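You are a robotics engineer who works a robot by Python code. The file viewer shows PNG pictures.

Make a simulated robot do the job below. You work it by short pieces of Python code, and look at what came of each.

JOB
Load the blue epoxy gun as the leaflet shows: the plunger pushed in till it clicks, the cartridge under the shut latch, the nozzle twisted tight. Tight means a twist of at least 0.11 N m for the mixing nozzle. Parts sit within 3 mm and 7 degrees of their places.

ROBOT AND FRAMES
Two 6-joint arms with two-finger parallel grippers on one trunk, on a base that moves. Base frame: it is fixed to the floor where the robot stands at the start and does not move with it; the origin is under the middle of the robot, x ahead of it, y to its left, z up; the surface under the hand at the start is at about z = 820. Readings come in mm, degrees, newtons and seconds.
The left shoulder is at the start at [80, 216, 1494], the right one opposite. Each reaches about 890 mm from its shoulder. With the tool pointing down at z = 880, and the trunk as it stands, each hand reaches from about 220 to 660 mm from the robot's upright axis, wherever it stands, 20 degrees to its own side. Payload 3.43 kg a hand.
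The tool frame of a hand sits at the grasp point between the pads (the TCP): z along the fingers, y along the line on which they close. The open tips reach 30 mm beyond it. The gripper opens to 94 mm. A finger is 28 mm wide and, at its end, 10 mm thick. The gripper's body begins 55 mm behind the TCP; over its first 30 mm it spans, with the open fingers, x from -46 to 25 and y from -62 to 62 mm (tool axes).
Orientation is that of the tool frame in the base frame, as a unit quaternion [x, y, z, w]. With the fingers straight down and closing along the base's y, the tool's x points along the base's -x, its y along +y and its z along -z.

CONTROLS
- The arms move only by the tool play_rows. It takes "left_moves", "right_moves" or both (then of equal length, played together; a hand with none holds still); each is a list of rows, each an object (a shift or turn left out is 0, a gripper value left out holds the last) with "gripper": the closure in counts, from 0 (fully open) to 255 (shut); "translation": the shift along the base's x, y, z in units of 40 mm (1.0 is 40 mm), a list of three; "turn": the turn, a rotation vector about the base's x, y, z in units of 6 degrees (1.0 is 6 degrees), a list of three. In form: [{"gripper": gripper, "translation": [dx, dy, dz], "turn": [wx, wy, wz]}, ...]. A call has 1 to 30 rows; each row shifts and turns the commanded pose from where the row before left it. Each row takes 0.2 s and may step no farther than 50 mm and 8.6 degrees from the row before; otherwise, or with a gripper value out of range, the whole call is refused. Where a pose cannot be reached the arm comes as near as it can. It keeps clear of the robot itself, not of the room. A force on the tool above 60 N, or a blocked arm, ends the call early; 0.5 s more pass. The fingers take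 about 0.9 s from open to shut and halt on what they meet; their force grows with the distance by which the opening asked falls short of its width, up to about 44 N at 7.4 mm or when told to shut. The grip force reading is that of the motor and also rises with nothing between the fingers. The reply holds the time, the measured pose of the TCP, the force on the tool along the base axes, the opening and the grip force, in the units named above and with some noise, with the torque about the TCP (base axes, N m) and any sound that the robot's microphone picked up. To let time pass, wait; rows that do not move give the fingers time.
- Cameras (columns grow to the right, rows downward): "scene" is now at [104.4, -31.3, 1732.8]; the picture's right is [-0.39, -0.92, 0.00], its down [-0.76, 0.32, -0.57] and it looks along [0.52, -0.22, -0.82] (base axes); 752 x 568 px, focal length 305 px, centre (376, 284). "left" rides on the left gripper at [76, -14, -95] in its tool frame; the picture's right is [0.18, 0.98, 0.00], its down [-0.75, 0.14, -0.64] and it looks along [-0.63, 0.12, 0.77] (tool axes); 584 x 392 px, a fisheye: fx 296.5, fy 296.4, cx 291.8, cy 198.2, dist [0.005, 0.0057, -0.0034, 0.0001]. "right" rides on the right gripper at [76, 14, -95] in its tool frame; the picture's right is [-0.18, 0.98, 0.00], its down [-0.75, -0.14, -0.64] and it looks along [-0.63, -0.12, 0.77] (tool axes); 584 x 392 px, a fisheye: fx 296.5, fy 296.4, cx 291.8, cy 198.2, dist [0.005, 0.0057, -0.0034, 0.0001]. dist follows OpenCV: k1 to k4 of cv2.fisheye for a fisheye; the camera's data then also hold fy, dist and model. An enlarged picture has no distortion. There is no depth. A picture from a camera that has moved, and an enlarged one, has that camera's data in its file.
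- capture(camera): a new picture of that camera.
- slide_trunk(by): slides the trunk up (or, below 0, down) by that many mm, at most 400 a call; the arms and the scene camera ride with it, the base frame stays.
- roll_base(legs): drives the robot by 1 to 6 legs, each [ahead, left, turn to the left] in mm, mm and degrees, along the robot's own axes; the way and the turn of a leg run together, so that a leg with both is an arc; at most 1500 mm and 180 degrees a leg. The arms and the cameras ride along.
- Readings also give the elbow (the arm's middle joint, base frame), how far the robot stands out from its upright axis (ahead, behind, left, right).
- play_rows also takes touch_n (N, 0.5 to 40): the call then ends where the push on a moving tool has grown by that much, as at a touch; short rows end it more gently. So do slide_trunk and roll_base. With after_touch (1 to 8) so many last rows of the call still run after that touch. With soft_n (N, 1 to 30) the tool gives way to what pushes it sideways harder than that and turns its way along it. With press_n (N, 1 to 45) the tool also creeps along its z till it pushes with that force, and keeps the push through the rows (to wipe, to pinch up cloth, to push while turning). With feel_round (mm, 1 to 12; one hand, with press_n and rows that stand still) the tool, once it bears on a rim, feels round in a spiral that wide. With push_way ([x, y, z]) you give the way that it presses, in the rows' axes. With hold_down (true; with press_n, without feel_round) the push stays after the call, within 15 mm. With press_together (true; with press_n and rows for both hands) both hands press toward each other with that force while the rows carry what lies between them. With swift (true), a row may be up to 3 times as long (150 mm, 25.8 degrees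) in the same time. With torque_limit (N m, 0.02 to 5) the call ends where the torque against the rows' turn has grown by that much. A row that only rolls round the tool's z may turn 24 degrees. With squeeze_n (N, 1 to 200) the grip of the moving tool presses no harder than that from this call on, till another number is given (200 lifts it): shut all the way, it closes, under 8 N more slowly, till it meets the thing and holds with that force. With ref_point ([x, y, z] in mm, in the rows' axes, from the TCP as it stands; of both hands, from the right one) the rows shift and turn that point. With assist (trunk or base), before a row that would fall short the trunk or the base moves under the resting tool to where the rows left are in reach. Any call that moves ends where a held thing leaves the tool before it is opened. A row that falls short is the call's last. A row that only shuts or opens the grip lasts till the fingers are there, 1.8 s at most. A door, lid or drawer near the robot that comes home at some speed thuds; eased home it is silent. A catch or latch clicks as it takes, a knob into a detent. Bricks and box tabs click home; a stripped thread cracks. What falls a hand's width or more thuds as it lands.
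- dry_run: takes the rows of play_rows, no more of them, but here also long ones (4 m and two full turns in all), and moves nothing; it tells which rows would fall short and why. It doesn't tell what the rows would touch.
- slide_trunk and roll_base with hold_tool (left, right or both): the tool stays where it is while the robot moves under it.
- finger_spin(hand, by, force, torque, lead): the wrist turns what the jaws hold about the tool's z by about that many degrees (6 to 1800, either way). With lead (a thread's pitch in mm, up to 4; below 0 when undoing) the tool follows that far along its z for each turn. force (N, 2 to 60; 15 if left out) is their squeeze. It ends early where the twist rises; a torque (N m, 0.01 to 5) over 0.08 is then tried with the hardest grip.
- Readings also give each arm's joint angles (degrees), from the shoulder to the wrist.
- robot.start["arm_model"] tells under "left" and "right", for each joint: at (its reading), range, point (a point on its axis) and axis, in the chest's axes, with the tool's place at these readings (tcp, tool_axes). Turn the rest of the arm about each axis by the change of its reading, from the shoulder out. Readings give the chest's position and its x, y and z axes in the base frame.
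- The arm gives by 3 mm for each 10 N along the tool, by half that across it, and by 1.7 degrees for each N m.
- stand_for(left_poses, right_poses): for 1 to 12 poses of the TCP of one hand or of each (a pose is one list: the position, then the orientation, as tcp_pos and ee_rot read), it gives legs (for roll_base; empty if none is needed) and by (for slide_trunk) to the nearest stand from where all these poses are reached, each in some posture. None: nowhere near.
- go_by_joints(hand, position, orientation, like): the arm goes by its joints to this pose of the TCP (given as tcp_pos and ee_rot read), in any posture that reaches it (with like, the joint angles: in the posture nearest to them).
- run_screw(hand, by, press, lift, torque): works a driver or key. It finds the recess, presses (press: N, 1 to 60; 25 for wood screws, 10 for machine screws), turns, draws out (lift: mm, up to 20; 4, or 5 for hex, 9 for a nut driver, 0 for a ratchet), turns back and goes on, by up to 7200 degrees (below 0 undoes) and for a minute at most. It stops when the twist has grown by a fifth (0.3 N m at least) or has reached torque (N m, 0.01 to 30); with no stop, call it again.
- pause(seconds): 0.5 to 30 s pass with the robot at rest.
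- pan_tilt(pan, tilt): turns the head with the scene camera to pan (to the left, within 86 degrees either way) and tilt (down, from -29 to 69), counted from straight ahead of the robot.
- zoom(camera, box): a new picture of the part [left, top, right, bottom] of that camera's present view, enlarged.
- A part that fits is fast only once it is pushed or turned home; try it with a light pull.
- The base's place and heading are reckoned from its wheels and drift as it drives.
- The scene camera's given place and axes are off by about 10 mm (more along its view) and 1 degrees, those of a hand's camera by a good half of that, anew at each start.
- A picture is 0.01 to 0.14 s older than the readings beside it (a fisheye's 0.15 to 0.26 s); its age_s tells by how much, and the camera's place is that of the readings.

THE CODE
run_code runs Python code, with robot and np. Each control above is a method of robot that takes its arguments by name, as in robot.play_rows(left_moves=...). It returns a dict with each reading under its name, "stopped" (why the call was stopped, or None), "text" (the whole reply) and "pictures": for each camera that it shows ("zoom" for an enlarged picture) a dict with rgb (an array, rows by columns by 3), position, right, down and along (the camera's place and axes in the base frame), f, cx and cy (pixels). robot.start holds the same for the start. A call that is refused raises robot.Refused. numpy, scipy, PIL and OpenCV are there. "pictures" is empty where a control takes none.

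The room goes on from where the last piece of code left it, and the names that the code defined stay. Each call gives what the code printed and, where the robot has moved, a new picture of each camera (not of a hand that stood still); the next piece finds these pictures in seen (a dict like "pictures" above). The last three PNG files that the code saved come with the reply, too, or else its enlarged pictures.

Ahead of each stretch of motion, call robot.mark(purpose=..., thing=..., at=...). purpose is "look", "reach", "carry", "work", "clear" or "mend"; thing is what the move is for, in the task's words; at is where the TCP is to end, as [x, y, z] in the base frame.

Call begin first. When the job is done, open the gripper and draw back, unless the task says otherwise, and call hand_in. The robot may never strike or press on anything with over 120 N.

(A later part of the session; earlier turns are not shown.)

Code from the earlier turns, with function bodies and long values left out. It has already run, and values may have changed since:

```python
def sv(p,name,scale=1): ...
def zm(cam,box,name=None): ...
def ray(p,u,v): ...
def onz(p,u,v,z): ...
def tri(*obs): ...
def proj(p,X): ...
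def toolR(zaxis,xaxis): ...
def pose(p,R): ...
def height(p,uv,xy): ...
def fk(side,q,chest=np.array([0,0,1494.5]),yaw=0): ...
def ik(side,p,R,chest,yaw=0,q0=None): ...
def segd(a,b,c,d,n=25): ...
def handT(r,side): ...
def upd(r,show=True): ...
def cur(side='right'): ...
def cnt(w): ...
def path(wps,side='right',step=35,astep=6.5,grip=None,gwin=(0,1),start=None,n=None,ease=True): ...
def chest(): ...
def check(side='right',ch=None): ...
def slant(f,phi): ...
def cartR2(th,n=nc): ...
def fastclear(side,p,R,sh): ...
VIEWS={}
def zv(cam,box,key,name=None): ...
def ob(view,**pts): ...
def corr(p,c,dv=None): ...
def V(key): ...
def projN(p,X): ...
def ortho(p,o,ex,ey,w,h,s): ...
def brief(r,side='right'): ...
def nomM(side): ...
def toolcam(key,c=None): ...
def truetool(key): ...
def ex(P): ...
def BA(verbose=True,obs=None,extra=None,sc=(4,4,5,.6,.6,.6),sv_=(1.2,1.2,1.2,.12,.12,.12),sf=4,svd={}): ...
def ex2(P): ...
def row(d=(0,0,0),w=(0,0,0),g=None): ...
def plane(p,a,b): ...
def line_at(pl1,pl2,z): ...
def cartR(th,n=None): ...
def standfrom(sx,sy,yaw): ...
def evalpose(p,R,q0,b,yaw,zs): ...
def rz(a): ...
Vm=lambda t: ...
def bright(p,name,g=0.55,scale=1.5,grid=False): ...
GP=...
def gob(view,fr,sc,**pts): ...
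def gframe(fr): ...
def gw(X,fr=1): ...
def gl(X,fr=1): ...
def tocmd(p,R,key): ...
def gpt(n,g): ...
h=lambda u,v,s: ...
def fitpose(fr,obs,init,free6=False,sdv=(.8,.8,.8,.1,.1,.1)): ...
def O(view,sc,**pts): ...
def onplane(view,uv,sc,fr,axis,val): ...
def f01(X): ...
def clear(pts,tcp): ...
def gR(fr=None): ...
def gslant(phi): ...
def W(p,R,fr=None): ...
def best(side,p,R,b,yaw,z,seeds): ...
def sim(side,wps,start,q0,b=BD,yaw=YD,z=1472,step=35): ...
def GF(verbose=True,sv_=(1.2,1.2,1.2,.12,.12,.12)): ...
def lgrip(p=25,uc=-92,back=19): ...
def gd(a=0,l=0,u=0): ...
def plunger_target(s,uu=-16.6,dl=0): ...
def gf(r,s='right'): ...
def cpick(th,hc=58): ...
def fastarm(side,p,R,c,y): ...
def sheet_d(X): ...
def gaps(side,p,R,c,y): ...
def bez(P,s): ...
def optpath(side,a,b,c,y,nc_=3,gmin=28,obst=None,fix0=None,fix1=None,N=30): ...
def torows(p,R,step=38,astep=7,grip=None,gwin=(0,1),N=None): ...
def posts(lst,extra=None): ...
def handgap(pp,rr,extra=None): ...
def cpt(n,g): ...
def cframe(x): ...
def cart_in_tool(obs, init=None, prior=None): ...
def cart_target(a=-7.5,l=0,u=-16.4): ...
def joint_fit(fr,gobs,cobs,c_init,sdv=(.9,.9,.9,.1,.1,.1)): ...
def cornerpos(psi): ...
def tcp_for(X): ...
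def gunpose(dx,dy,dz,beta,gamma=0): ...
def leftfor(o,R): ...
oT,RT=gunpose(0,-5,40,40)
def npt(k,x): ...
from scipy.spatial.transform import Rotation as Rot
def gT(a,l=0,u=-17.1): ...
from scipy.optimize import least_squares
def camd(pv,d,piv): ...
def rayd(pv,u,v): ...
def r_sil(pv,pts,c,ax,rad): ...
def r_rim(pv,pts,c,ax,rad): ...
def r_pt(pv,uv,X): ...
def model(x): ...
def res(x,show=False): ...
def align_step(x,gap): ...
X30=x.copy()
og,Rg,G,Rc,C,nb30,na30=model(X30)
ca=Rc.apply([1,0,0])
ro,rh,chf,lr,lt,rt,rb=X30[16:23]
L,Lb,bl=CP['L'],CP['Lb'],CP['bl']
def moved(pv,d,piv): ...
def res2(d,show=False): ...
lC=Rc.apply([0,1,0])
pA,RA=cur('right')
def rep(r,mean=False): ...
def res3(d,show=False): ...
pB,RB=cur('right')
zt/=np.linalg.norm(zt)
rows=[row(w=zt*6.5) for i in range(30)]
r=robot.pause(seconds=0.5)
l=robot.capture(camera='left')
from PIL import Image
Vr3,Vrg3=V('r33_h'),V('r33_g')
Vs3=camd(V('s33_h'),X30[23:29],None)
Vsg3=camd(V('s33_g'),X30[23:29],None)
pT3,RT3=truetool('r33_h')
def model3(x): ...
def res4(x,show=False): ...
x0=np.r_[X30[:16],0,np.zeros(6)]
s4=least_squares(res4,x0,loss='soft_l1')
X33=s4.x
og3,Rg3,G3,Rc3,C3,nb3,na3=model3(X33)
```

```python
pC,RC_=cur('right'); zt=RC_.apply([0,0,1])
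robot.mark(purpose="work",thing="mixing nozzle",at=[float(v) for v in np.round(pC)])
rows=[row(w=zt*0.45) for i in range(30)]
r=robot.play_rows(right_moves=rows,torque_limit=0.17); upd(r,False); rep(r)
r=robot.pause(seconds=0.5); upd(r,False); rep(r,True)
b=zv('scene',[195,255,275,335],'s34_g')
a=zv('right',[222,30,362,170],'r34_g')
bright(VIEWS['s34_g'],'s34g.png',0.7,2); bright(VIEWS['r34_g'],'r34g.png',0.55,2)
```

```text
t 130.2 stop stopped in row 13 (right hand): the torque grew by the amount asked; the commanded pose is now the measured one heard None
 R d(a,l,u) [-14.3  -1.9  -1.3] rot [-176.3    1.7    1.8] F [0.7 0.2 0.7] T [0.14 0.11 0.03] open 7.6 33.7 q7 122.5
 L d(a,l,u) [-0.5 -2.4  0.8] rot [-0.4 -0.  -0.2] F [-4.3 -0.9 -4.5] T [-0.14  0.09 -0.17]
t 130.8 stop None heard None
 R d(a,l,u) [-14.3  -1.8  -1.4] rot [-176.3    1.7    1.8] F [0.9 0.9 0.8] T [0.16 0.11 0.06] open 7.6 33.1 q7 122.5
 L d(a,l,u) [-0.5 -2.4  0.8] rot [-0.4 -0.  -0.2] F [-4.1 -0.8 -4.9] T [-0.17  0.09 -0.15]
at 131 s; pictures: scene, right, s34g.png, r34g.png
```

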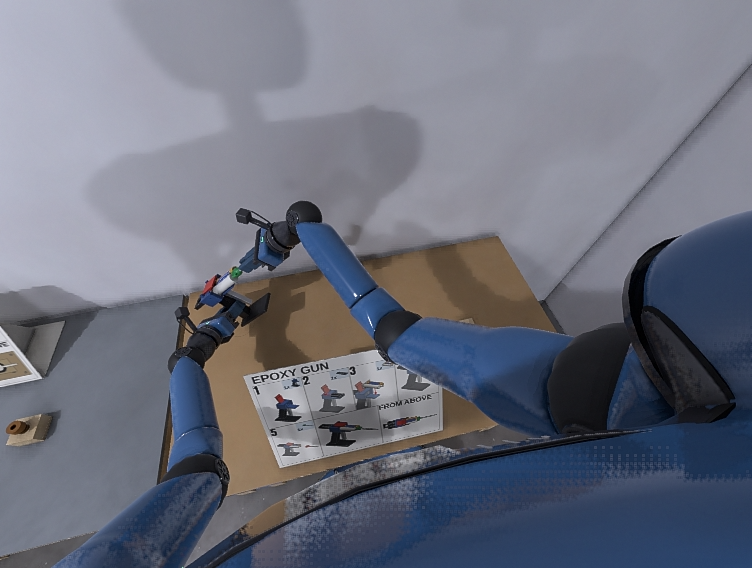

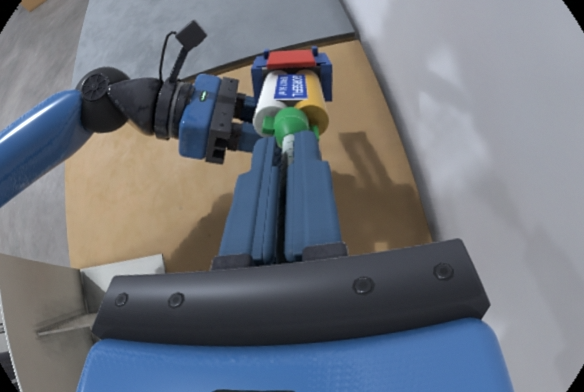

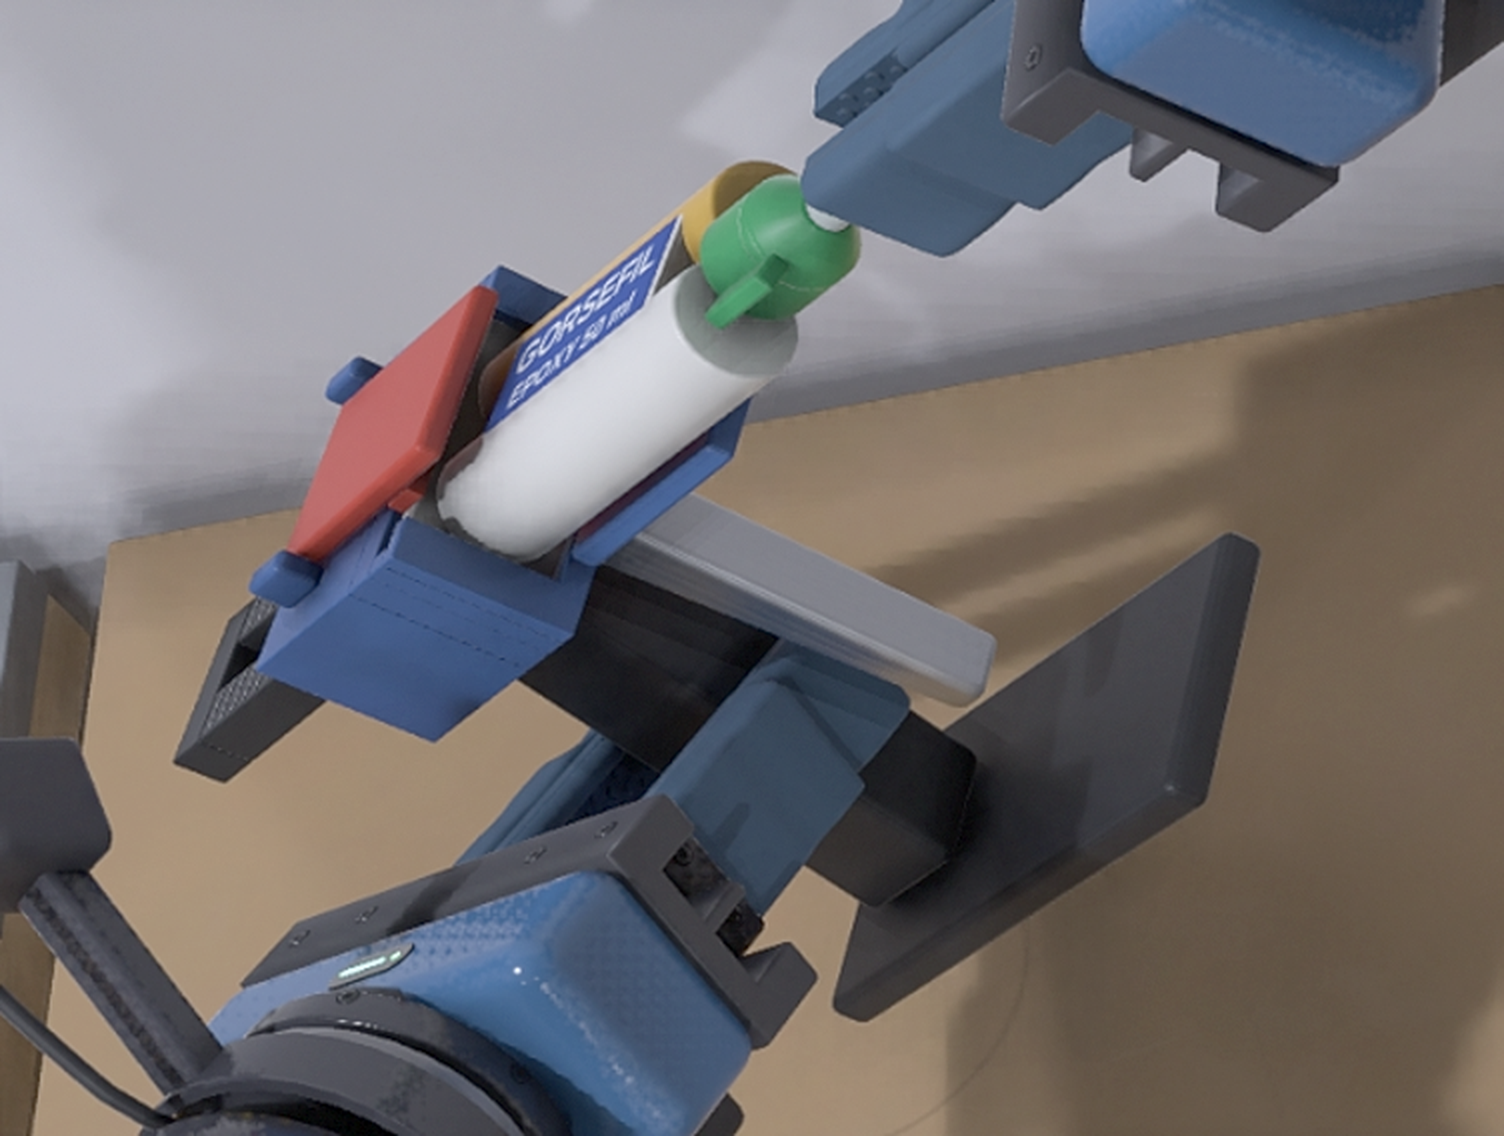

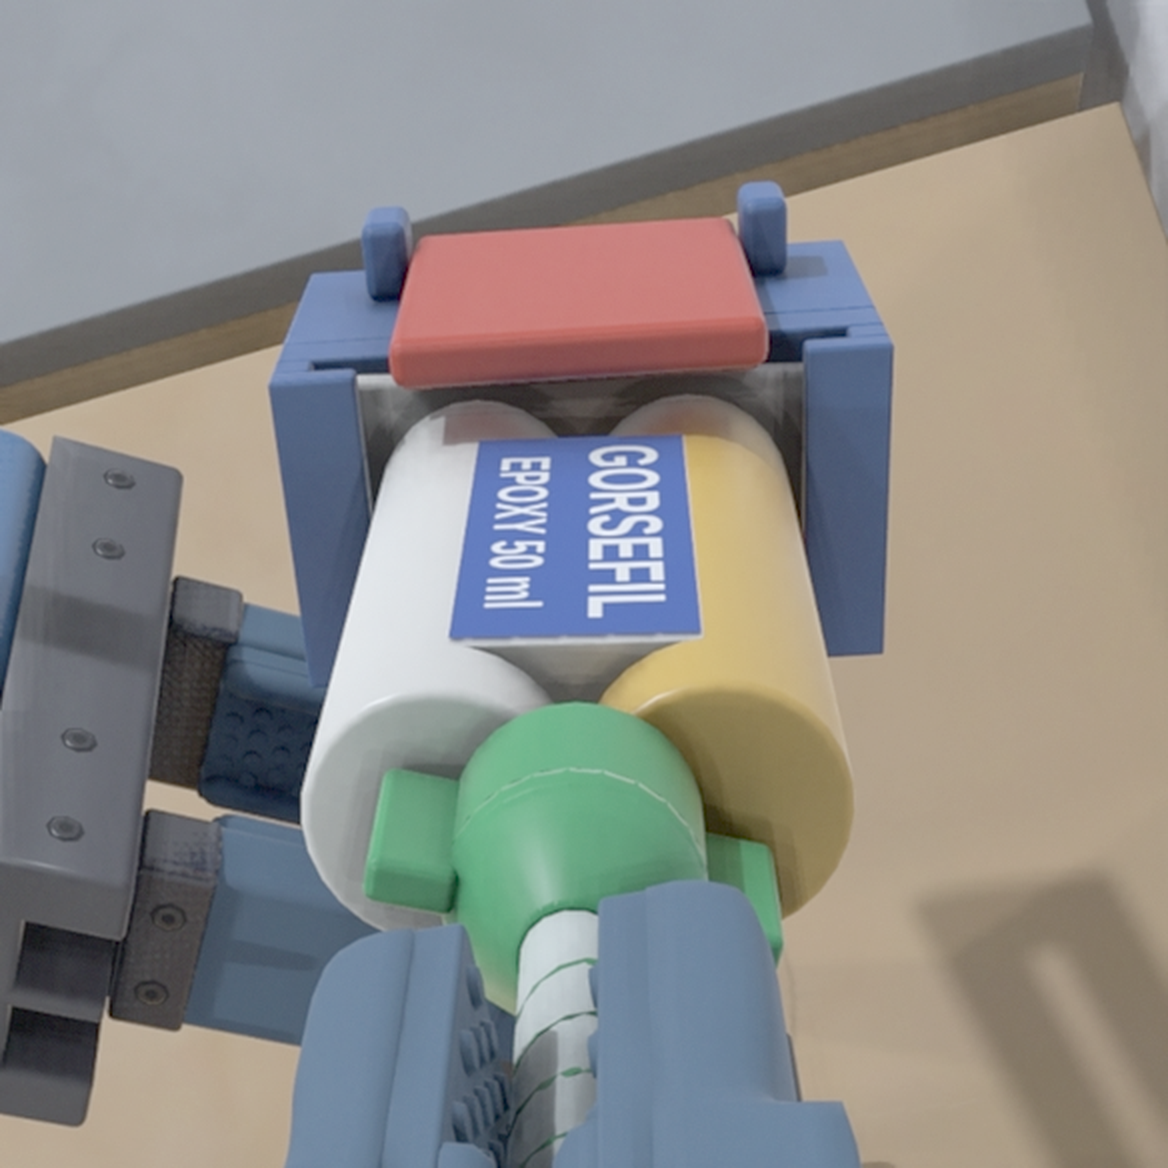

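```python
T=[]
for i in range(8):
    q=robot.capture(camera='right'); T.append(np.array(q['right_wrist_torque'])@ca if 'right_wrist_torque' in q else np.nan)
print(np.round(T,3),np.nanmean(T))
pD,RD=cur('right'); zt=RD.apply([0,0,1])
robot.mark(purpose="work",thing="mixing nozzle",at=[float(v) for v in np.round(pD-zt*2)])
r=robot.play_rows(right_moves=[row(-zt*0.8) for i in range(5)],touch_n=3.5); upd(r,False); rep(r)
a=zv('right',[222,30,362,170],'r35_g'); bright(VIEWS['r35_g'],'r35g.png',0.55,2)
```

```text
code108:4: RuntimeWarning: Mean of empty slice
  print(np.round(T,3),np.nanmean(T))
[nan nan nan nan nan nan nan nan] nan
t 132.2 stop stopped in row 5 (right hand): the force on the tool changed by as much as was asked; the commanded pose now lies on the row's line, as far along as the tool got heard None
 R d(a,l,u) [-13.3  -2.3  -0.8] rot [-176.4    1.6    1.6] F [0.1 1.3 0.9] T [0.12 0.03 0.04] open 7.6 33.2 q7 122.8
 L d(a,l,u) [ 1.4 -3.7  2.1] rot [-0.3 -0.  -0.3] F [-3.1 -0.9 -3.9] T [-0.12  0.14 -0.18]
at 132 s; pictures: scene, r35g.png
```

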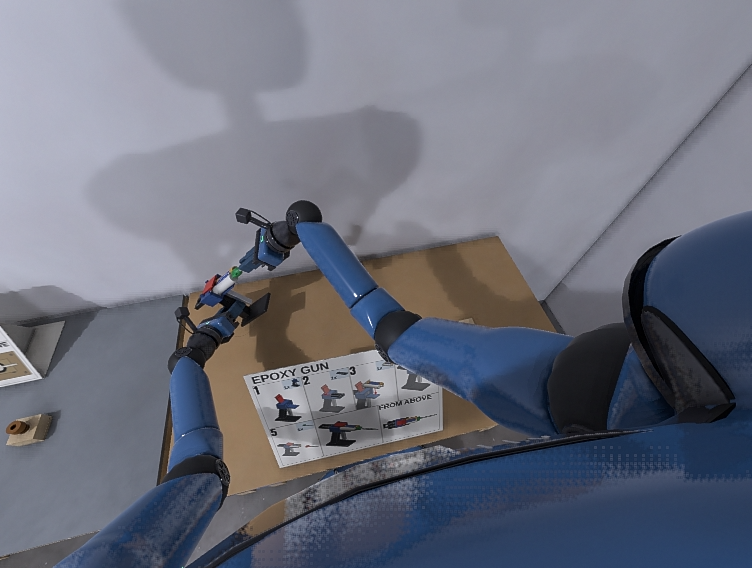

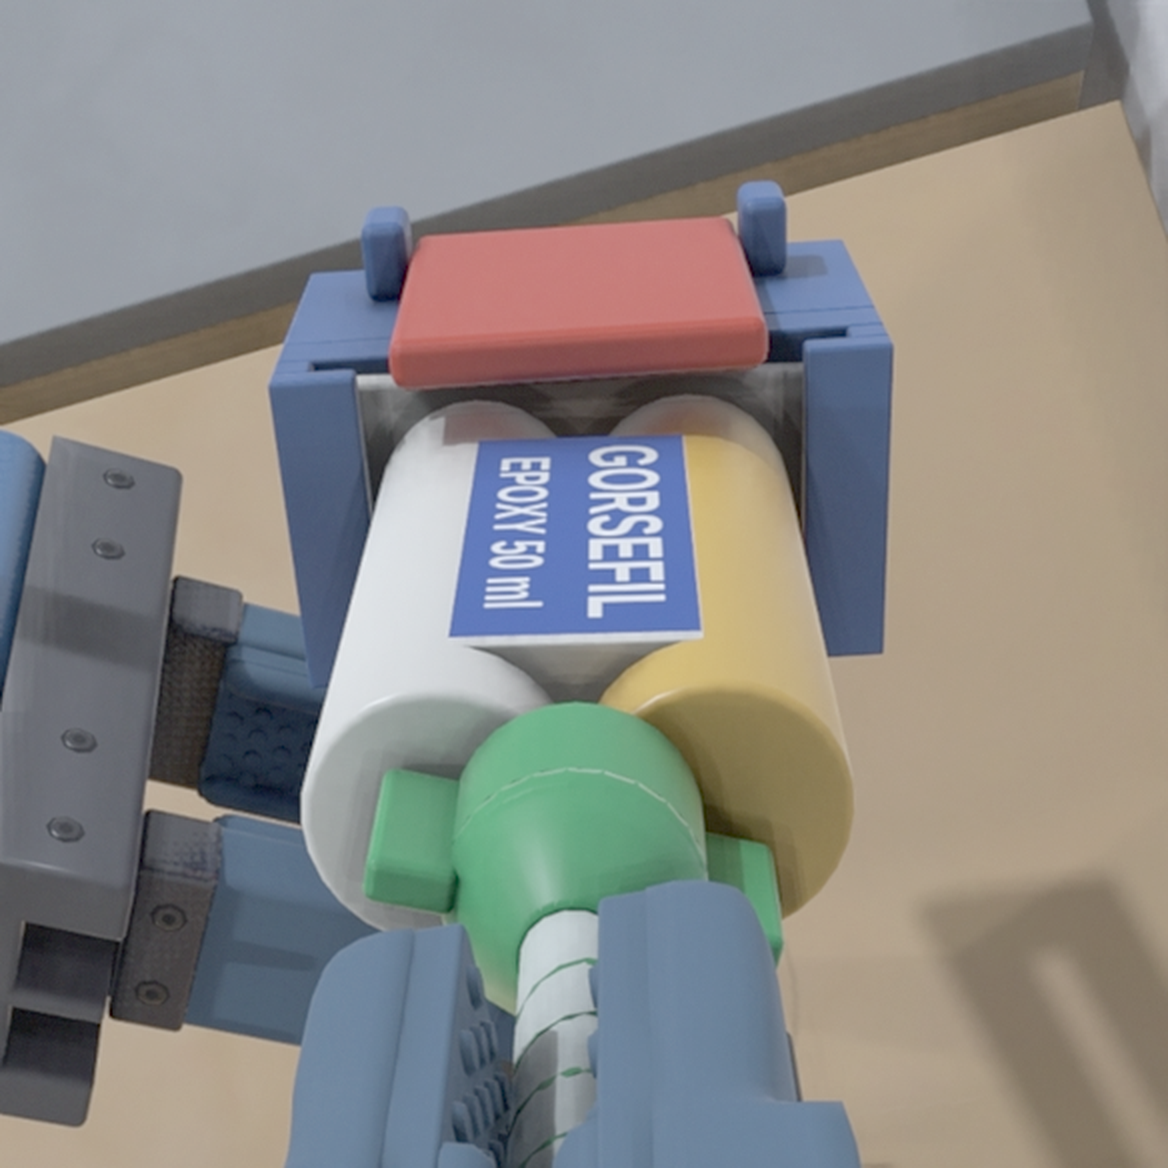

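```python
pD,RD=cur('right'); zt=RD.apply([0,0,1])
robot.mark(purpose="work",thing="mixing nozzle",at=[float(v) for v in np.round(pD)])
r=robot.play_rows(right_moves=[row(w=zt*0.45) for i in range(5)],torque_limit=0.08); upd(r,False); rep(r)
r=robot.pause(seconds=0.5); upd(r,False); rep(r,True)
a=zv('right',[222,30,362,170],'r36_g'); bright(VIEWS['r36_g'],'r36g.png',0.55,2)
b=zv('scene',[195,255,275,335],'s36_g'); bright(VIEWS['s36_g'],'s36g.png',0.7,2)
```

```text
t 133.5 stop None heard None
 R d(a,l,u) [-14.1  -0.   -0.6] rot [-178.3    1.4    1.5] F [0.9 1.5 0.6] T [ 0.14 -0.02  0.09] open 7.6 33.6 q7 124.5
 L d(a,l,u) [ 1.6 -3.3  1.8] rot [-0.1 -0.  -0.6] F [-4.  -1.  -2.8] T [-0.15  0.01 -0.24]
t 134.0 stop None heard None
 R d(a,l,u) [-14.1  -0.1  -0.4] rot [-178.2    1.3    1.4] F [ 0.9  1.3 -0.3] T [ 0.1  -0.05  0.1 ] open 7.6 33.1 q7 124.5
 L d(a,l,u) [ 1.6 -3.4  1.8] rot [-0.2 -0.  -0.7] F [-4.  -1.2 -3.8] T [-0.13 -0.04 -0.18]
at 134 s; pictures: scene, r36g.png, s36g.png
```

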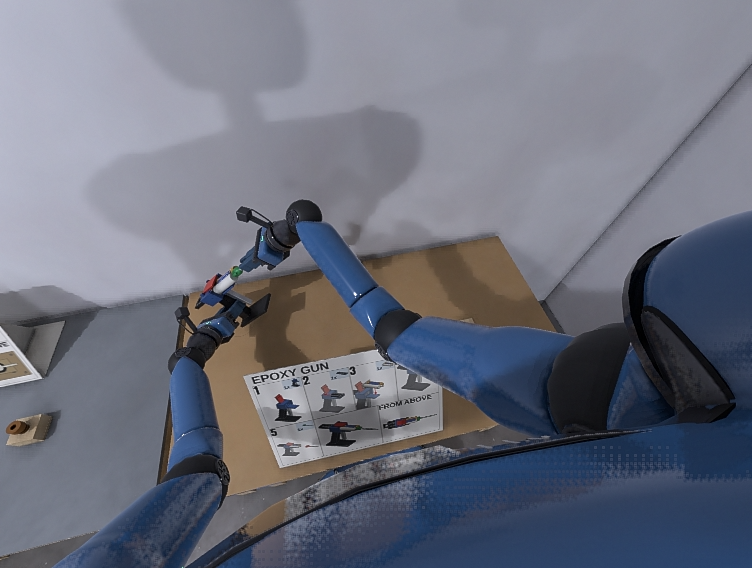

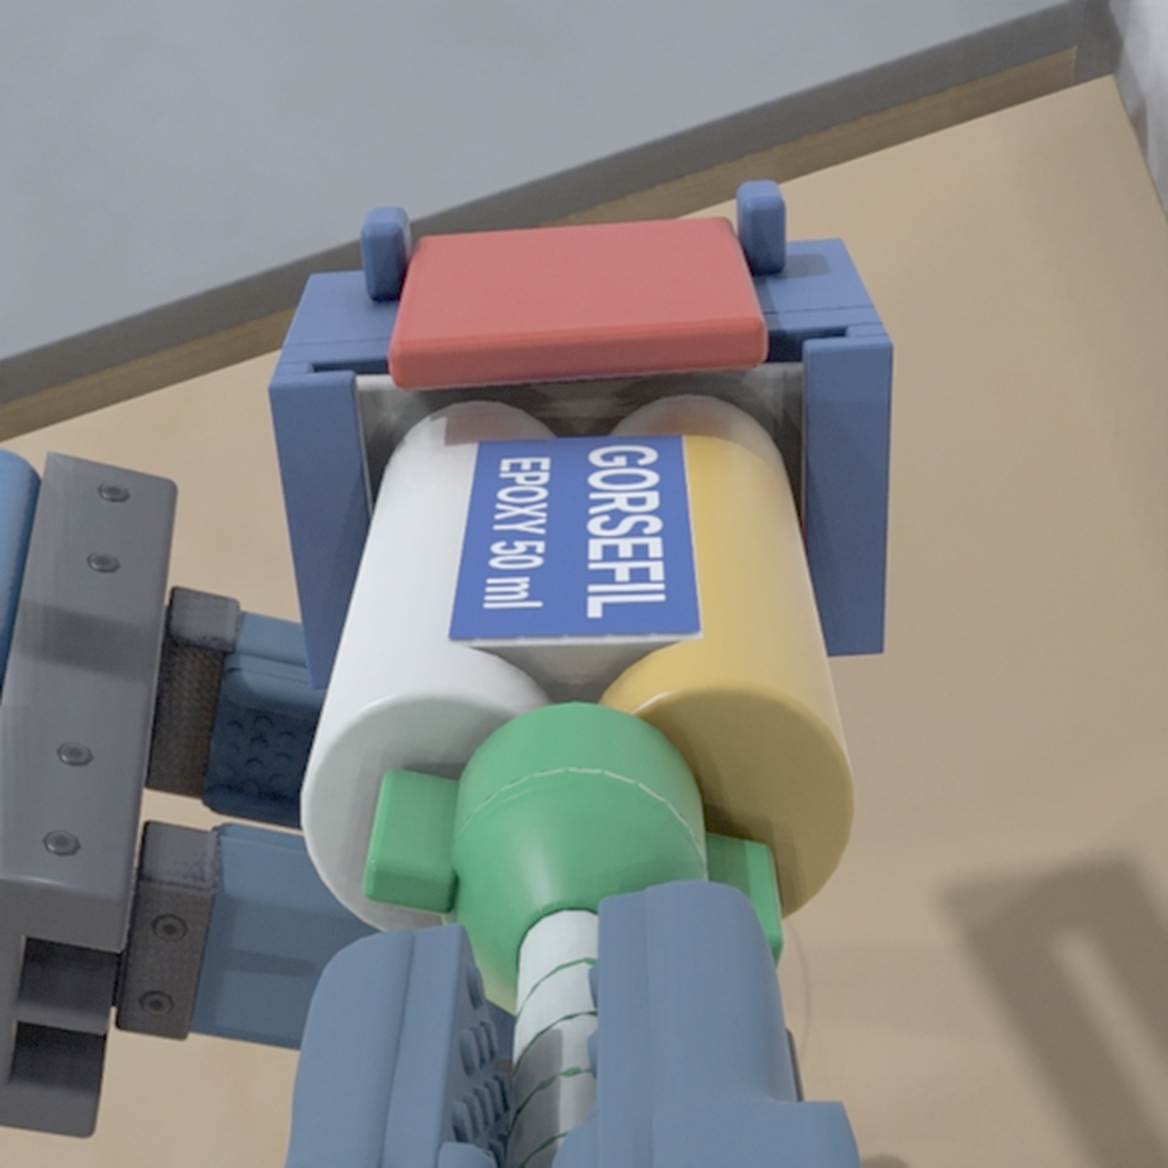

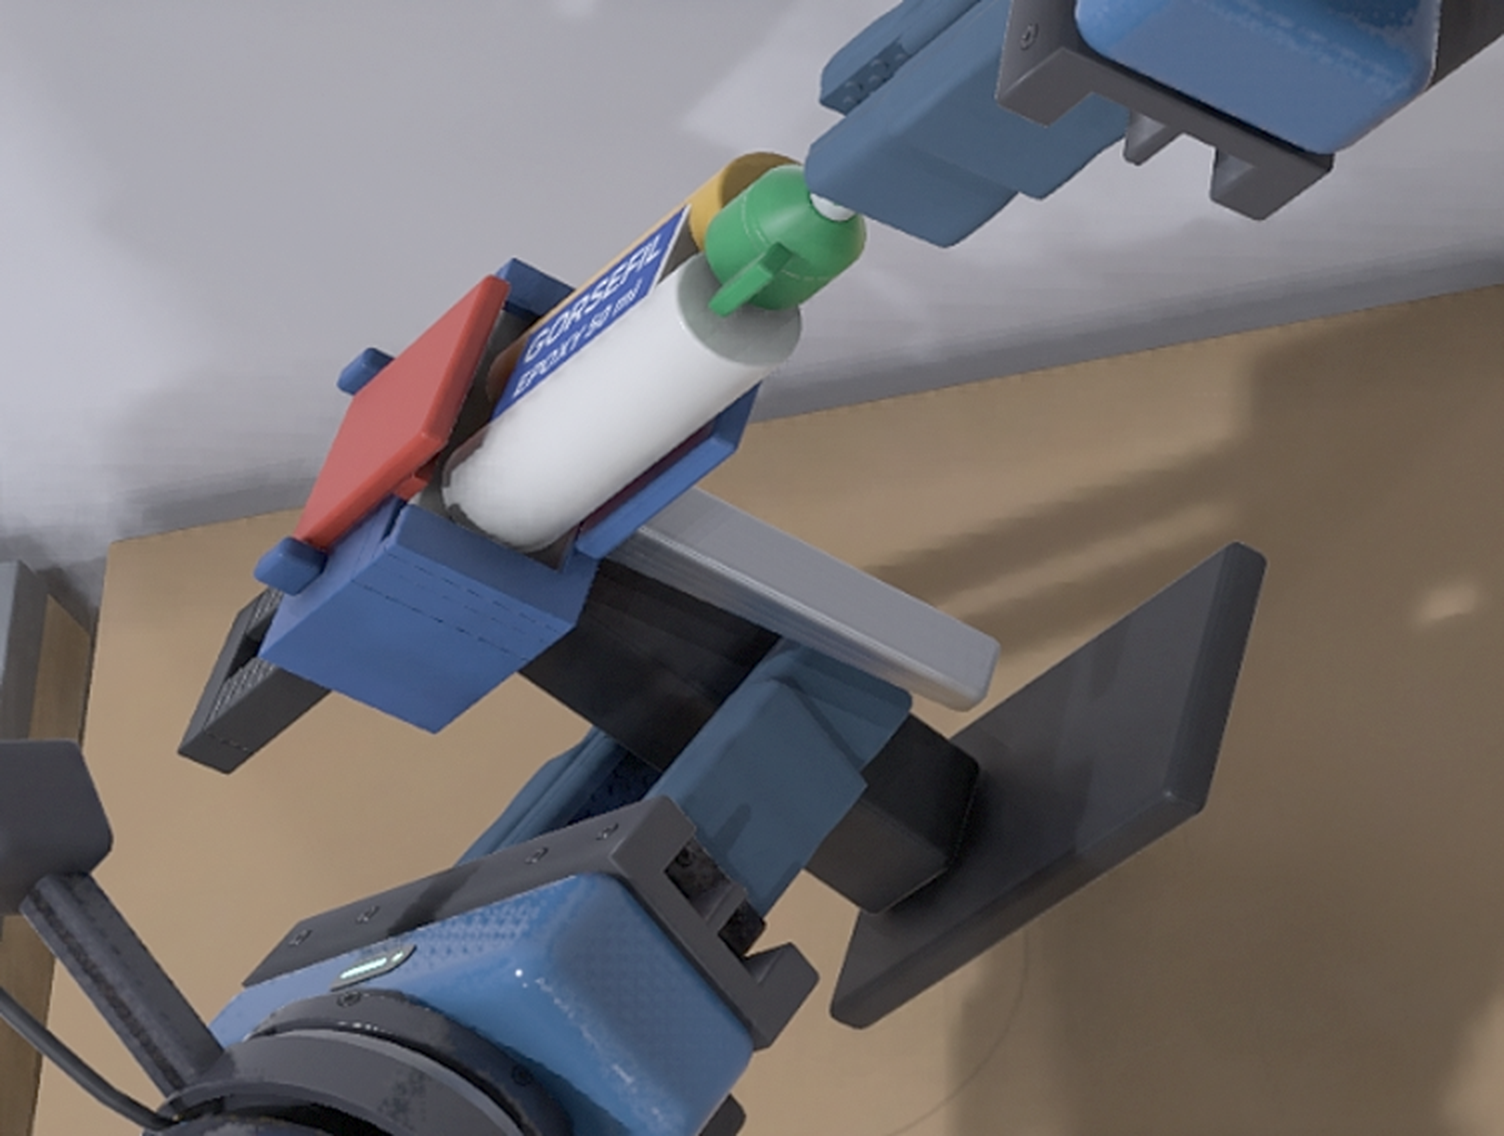

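```python
pD,RD=cur('right'); zt=RD.apply([0,0,1])
robot.mark(purpose="work",thing="mixing nozzle",at=[float(v) for v in np.round(pD-lC*3)])
rows=[row(-lC*(0.8 if i<4 else 0.25),w=zt*0.6) for i in range(10)]
r=robot.play_rows(right_moves=rows,torque_limit=0.085); upd(r,False); rep(r)
r=robot.pause(seconds=0.5); upd(r,False); rep(r,True)
a=zv('right',[222,30,362,170],'r37_g'); bright(VIEWS['r37_g'],'r37g.png',0.55,2)
b=zv('scene',[195,255,275,335],'s37_g'); bright(VIEWS['s37_g'],'s37g.png',0.7,2)
```

```text
t 137.0 stop None heard None
 R d(a,l,u) [-12.8  -6.    0.4] rot [175.9  -2.3  -1.9] F [-0.1  3.8 -0. ] T [ 0.16  0.14 -0.33] open 7.5 32.1 q7 131.0
 L d(a,l,u) [ 0.  -4.8 -0.2] rot [ 0.   0.1 -0.8] F [-4.3 -4.3 -4.3] T [ 0.02  0.03 -0.32]
t 137.5 stop None heard None
 R d(a,l,u) [-13.5  -5.9   0.1] rot [175.7  -2.5  -1.4] F [1.2 2.8 0.8] T [ 0.15  0.11 -0.21] open 7.5 32.3 q7 131.5
 L d(a,l,u) [-0.2 -4.9 -0.5] rot [ 0.1 -0.1 -0.8] F [-4.  -3.1 -4.1] T [-0.04 -0.1  -0.34]
at 138 s; pictures: scene, right, r37g.png, s37g.png
```

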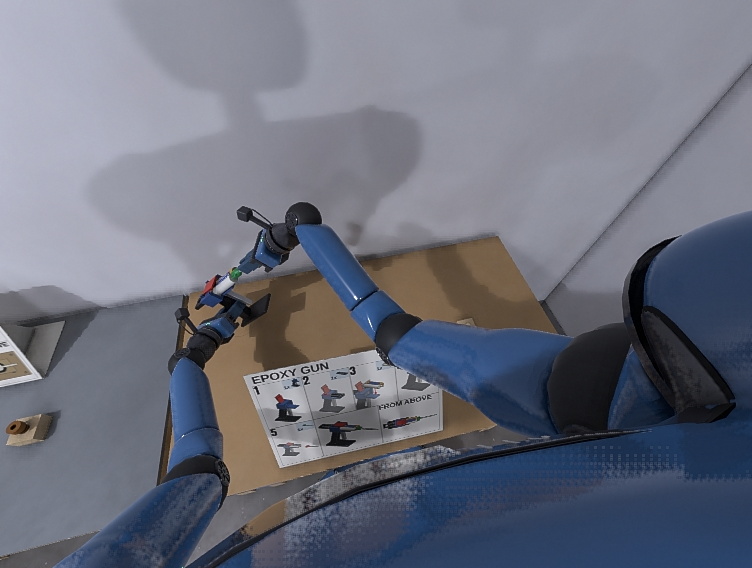

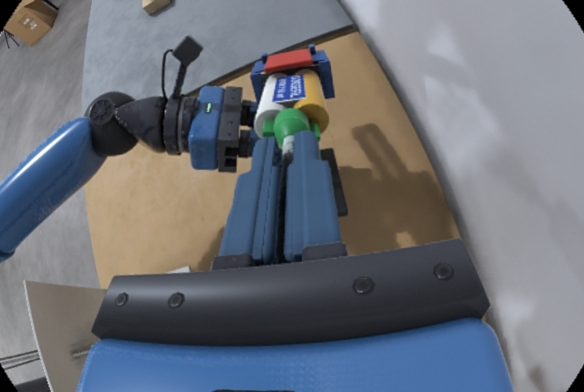

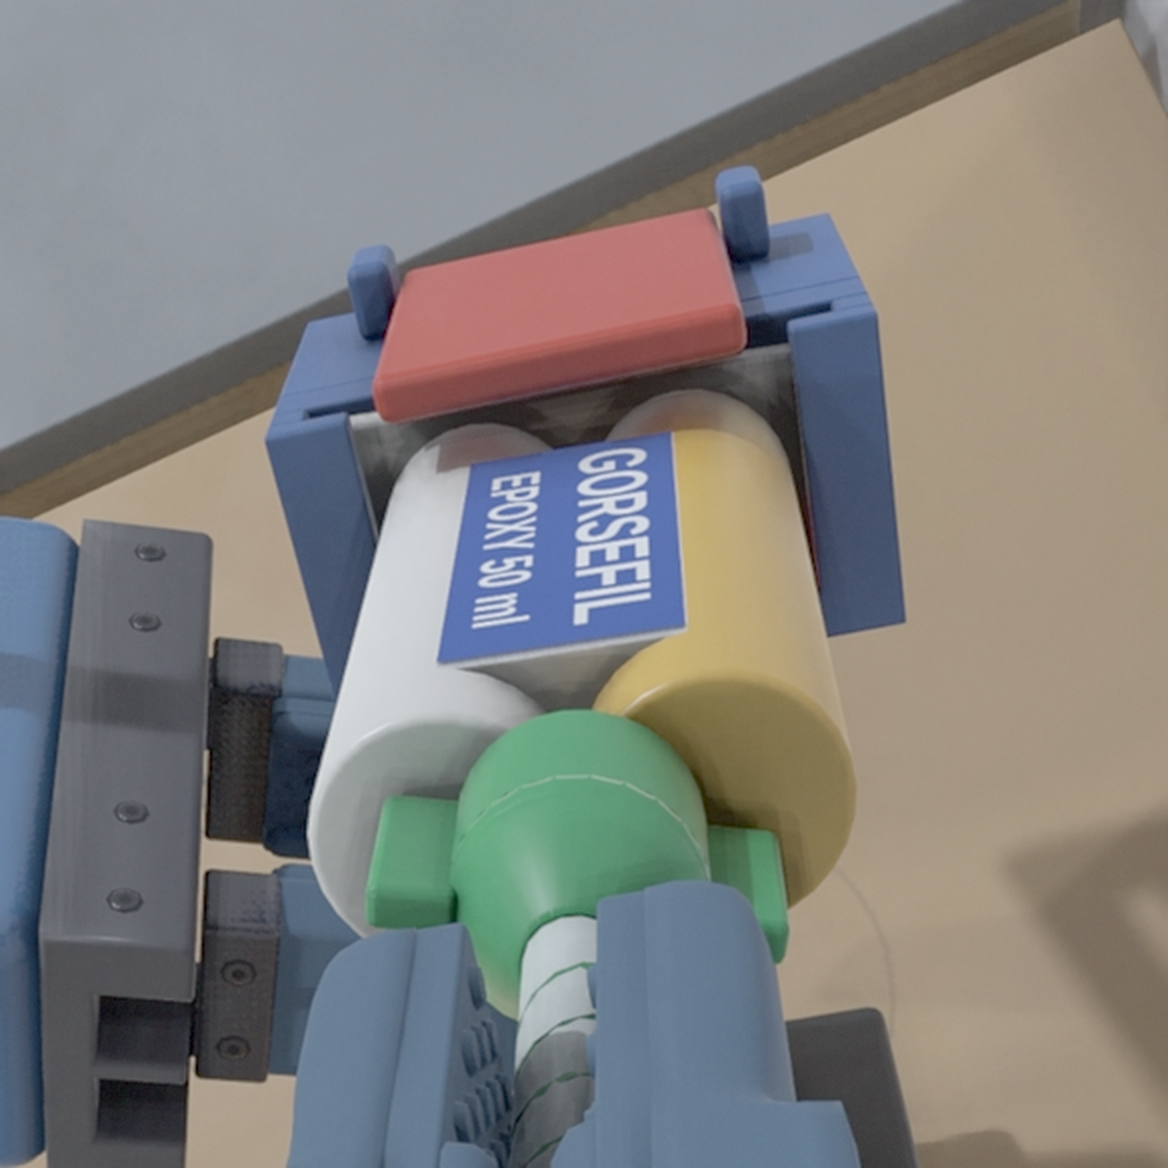

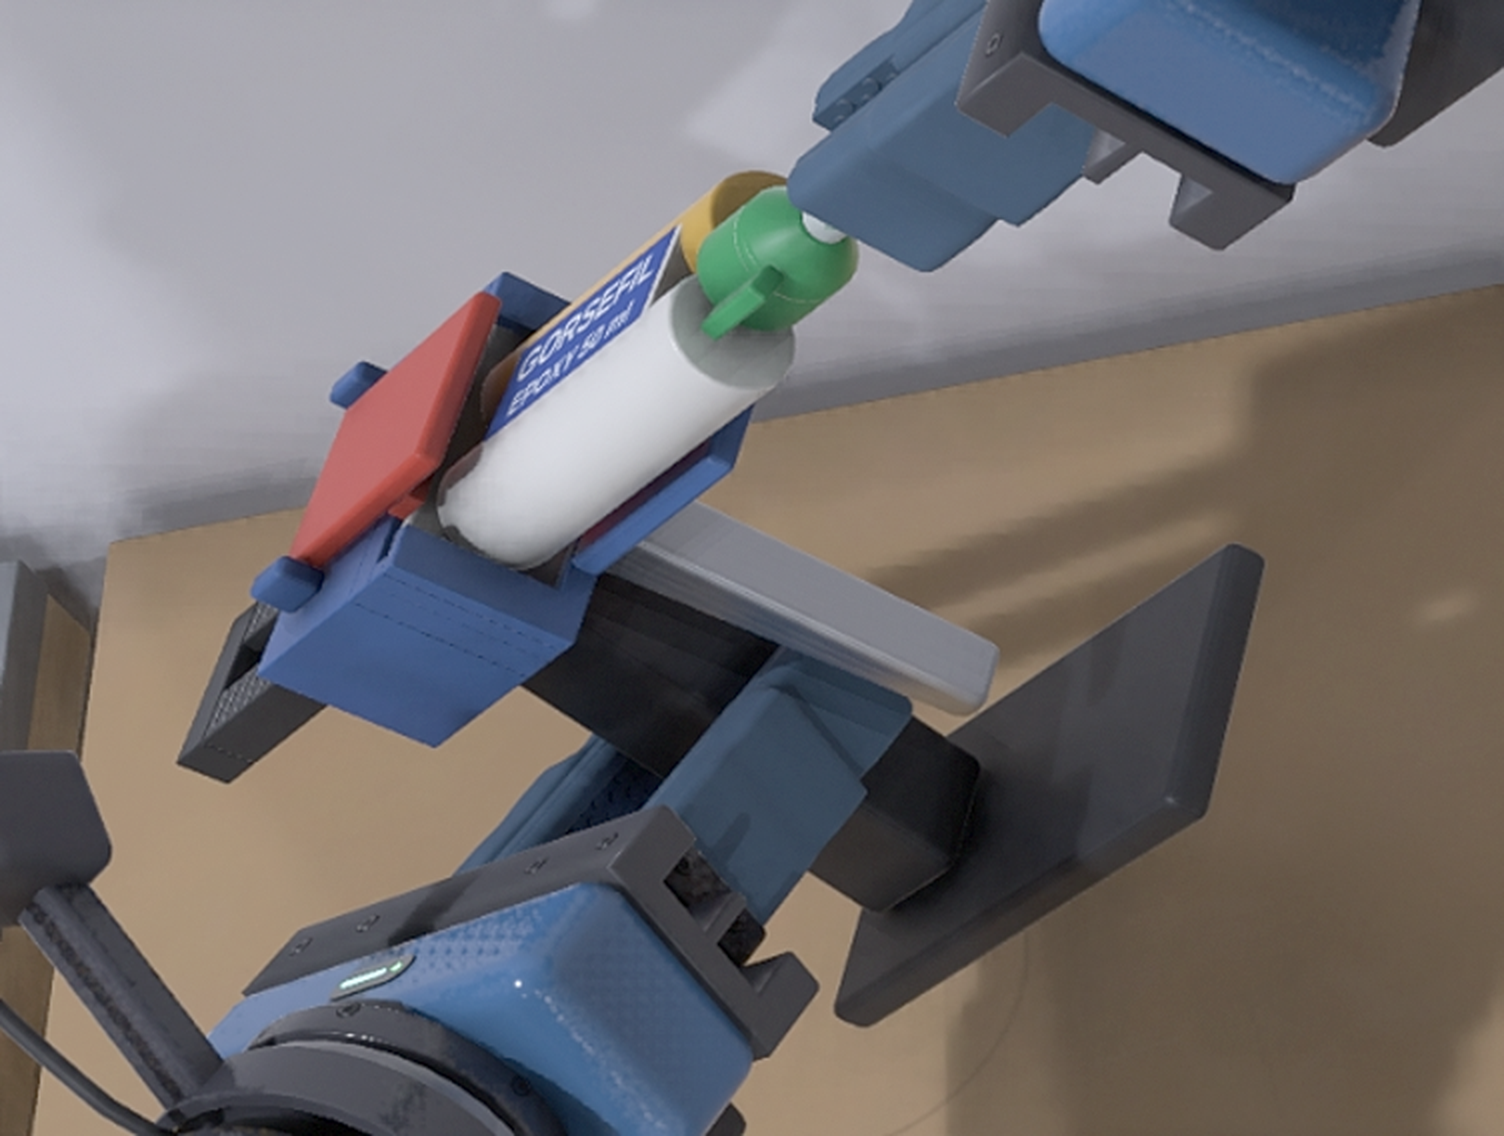

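```python
pD,RD=cur('right'); zt=RD.apply([0,0,1]); ax=Rc3.apply([1,0,0])
print(np.degrees(np.arccos(-zt@ax)))
g=cnt(28)
rows=[row(lC*1.2,g=g),row(lC*1.3,g=g),row(ax*2,g=g)]+[row(ax*s,g=g) for s in (10,20,28,30,24,14,5)]
d=robot.dry_run(right_moves=rows); print(d['text'][:300])
pe=pD+ax*133+lC*2.5
c,y=chest()
PP=np.array([pD+(pe-pD)*s for s in np.linspace(0,1,6)]); RR=Rot.concatenate([RD]*6)
print(np.round(gaps('right',PP,RR,c,y),0))
if 'every row' in d['text']:
    robot.mark(purpose="clear",thing="mixing nozzle",at=[float(v) for v in np.round(pe)])
    r=robot.play_rows(right_moves=rows); upd(r,False); rep(r)
    r=robot.pause(seconds=0.5); upd(r,False); rep(r,True)
    a=zv('right',[232,20,352,140],'r38_g'); bright(VIEWS['r38_g'],'r38g.png',0.55,2)
    b=zv('scene',[195,245,285,335],'s38_g'); bright(VIEWS['s38_g'],'s38g.png',0.7,2)
```

```text
1.2504110390751029
every row is in reach
[[ 40.  36.  33.  31.  30.  29.]
 [584. 567. 551. 536. 522. 508.]
 [ 76.  80.  84.  88.  92.  96.]]
t 140.0 stop None heard None
 R d(a,l,u) [119.8  -4.4  -1.1] rot [175.3  -2.   -1.6] F [ 0.3  0.8 -0.1] T [-0.02  0.03 -0.01] open 28.1 0.2 q7 137.3
 L d(a,l,u) [ 0.9 -1.8  0.5] rot [-0.1  0.  -0.2] F [-4.   0.1 -3.2] T [-0.11  0.06  0.03]
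t 140.5 stop None heard None
 R d(a,l,u) [119.8  -5.1  -2.8] rot [175.3  -2.   -1.6] F [ 0.4 -0.1  0.3] T [-0.04  0.02  0.02] open 28.1 0.1 q7 137.2
 L d(a,l,u) [ 0.9 -1.9  0.4] rot [-0.1  0.  -0.2] F [-3.3  0.  -3.8] T [-0.11  0.04  0.07]
at 140 s; pictures: scene, right, r38g.png, s38g.png
```

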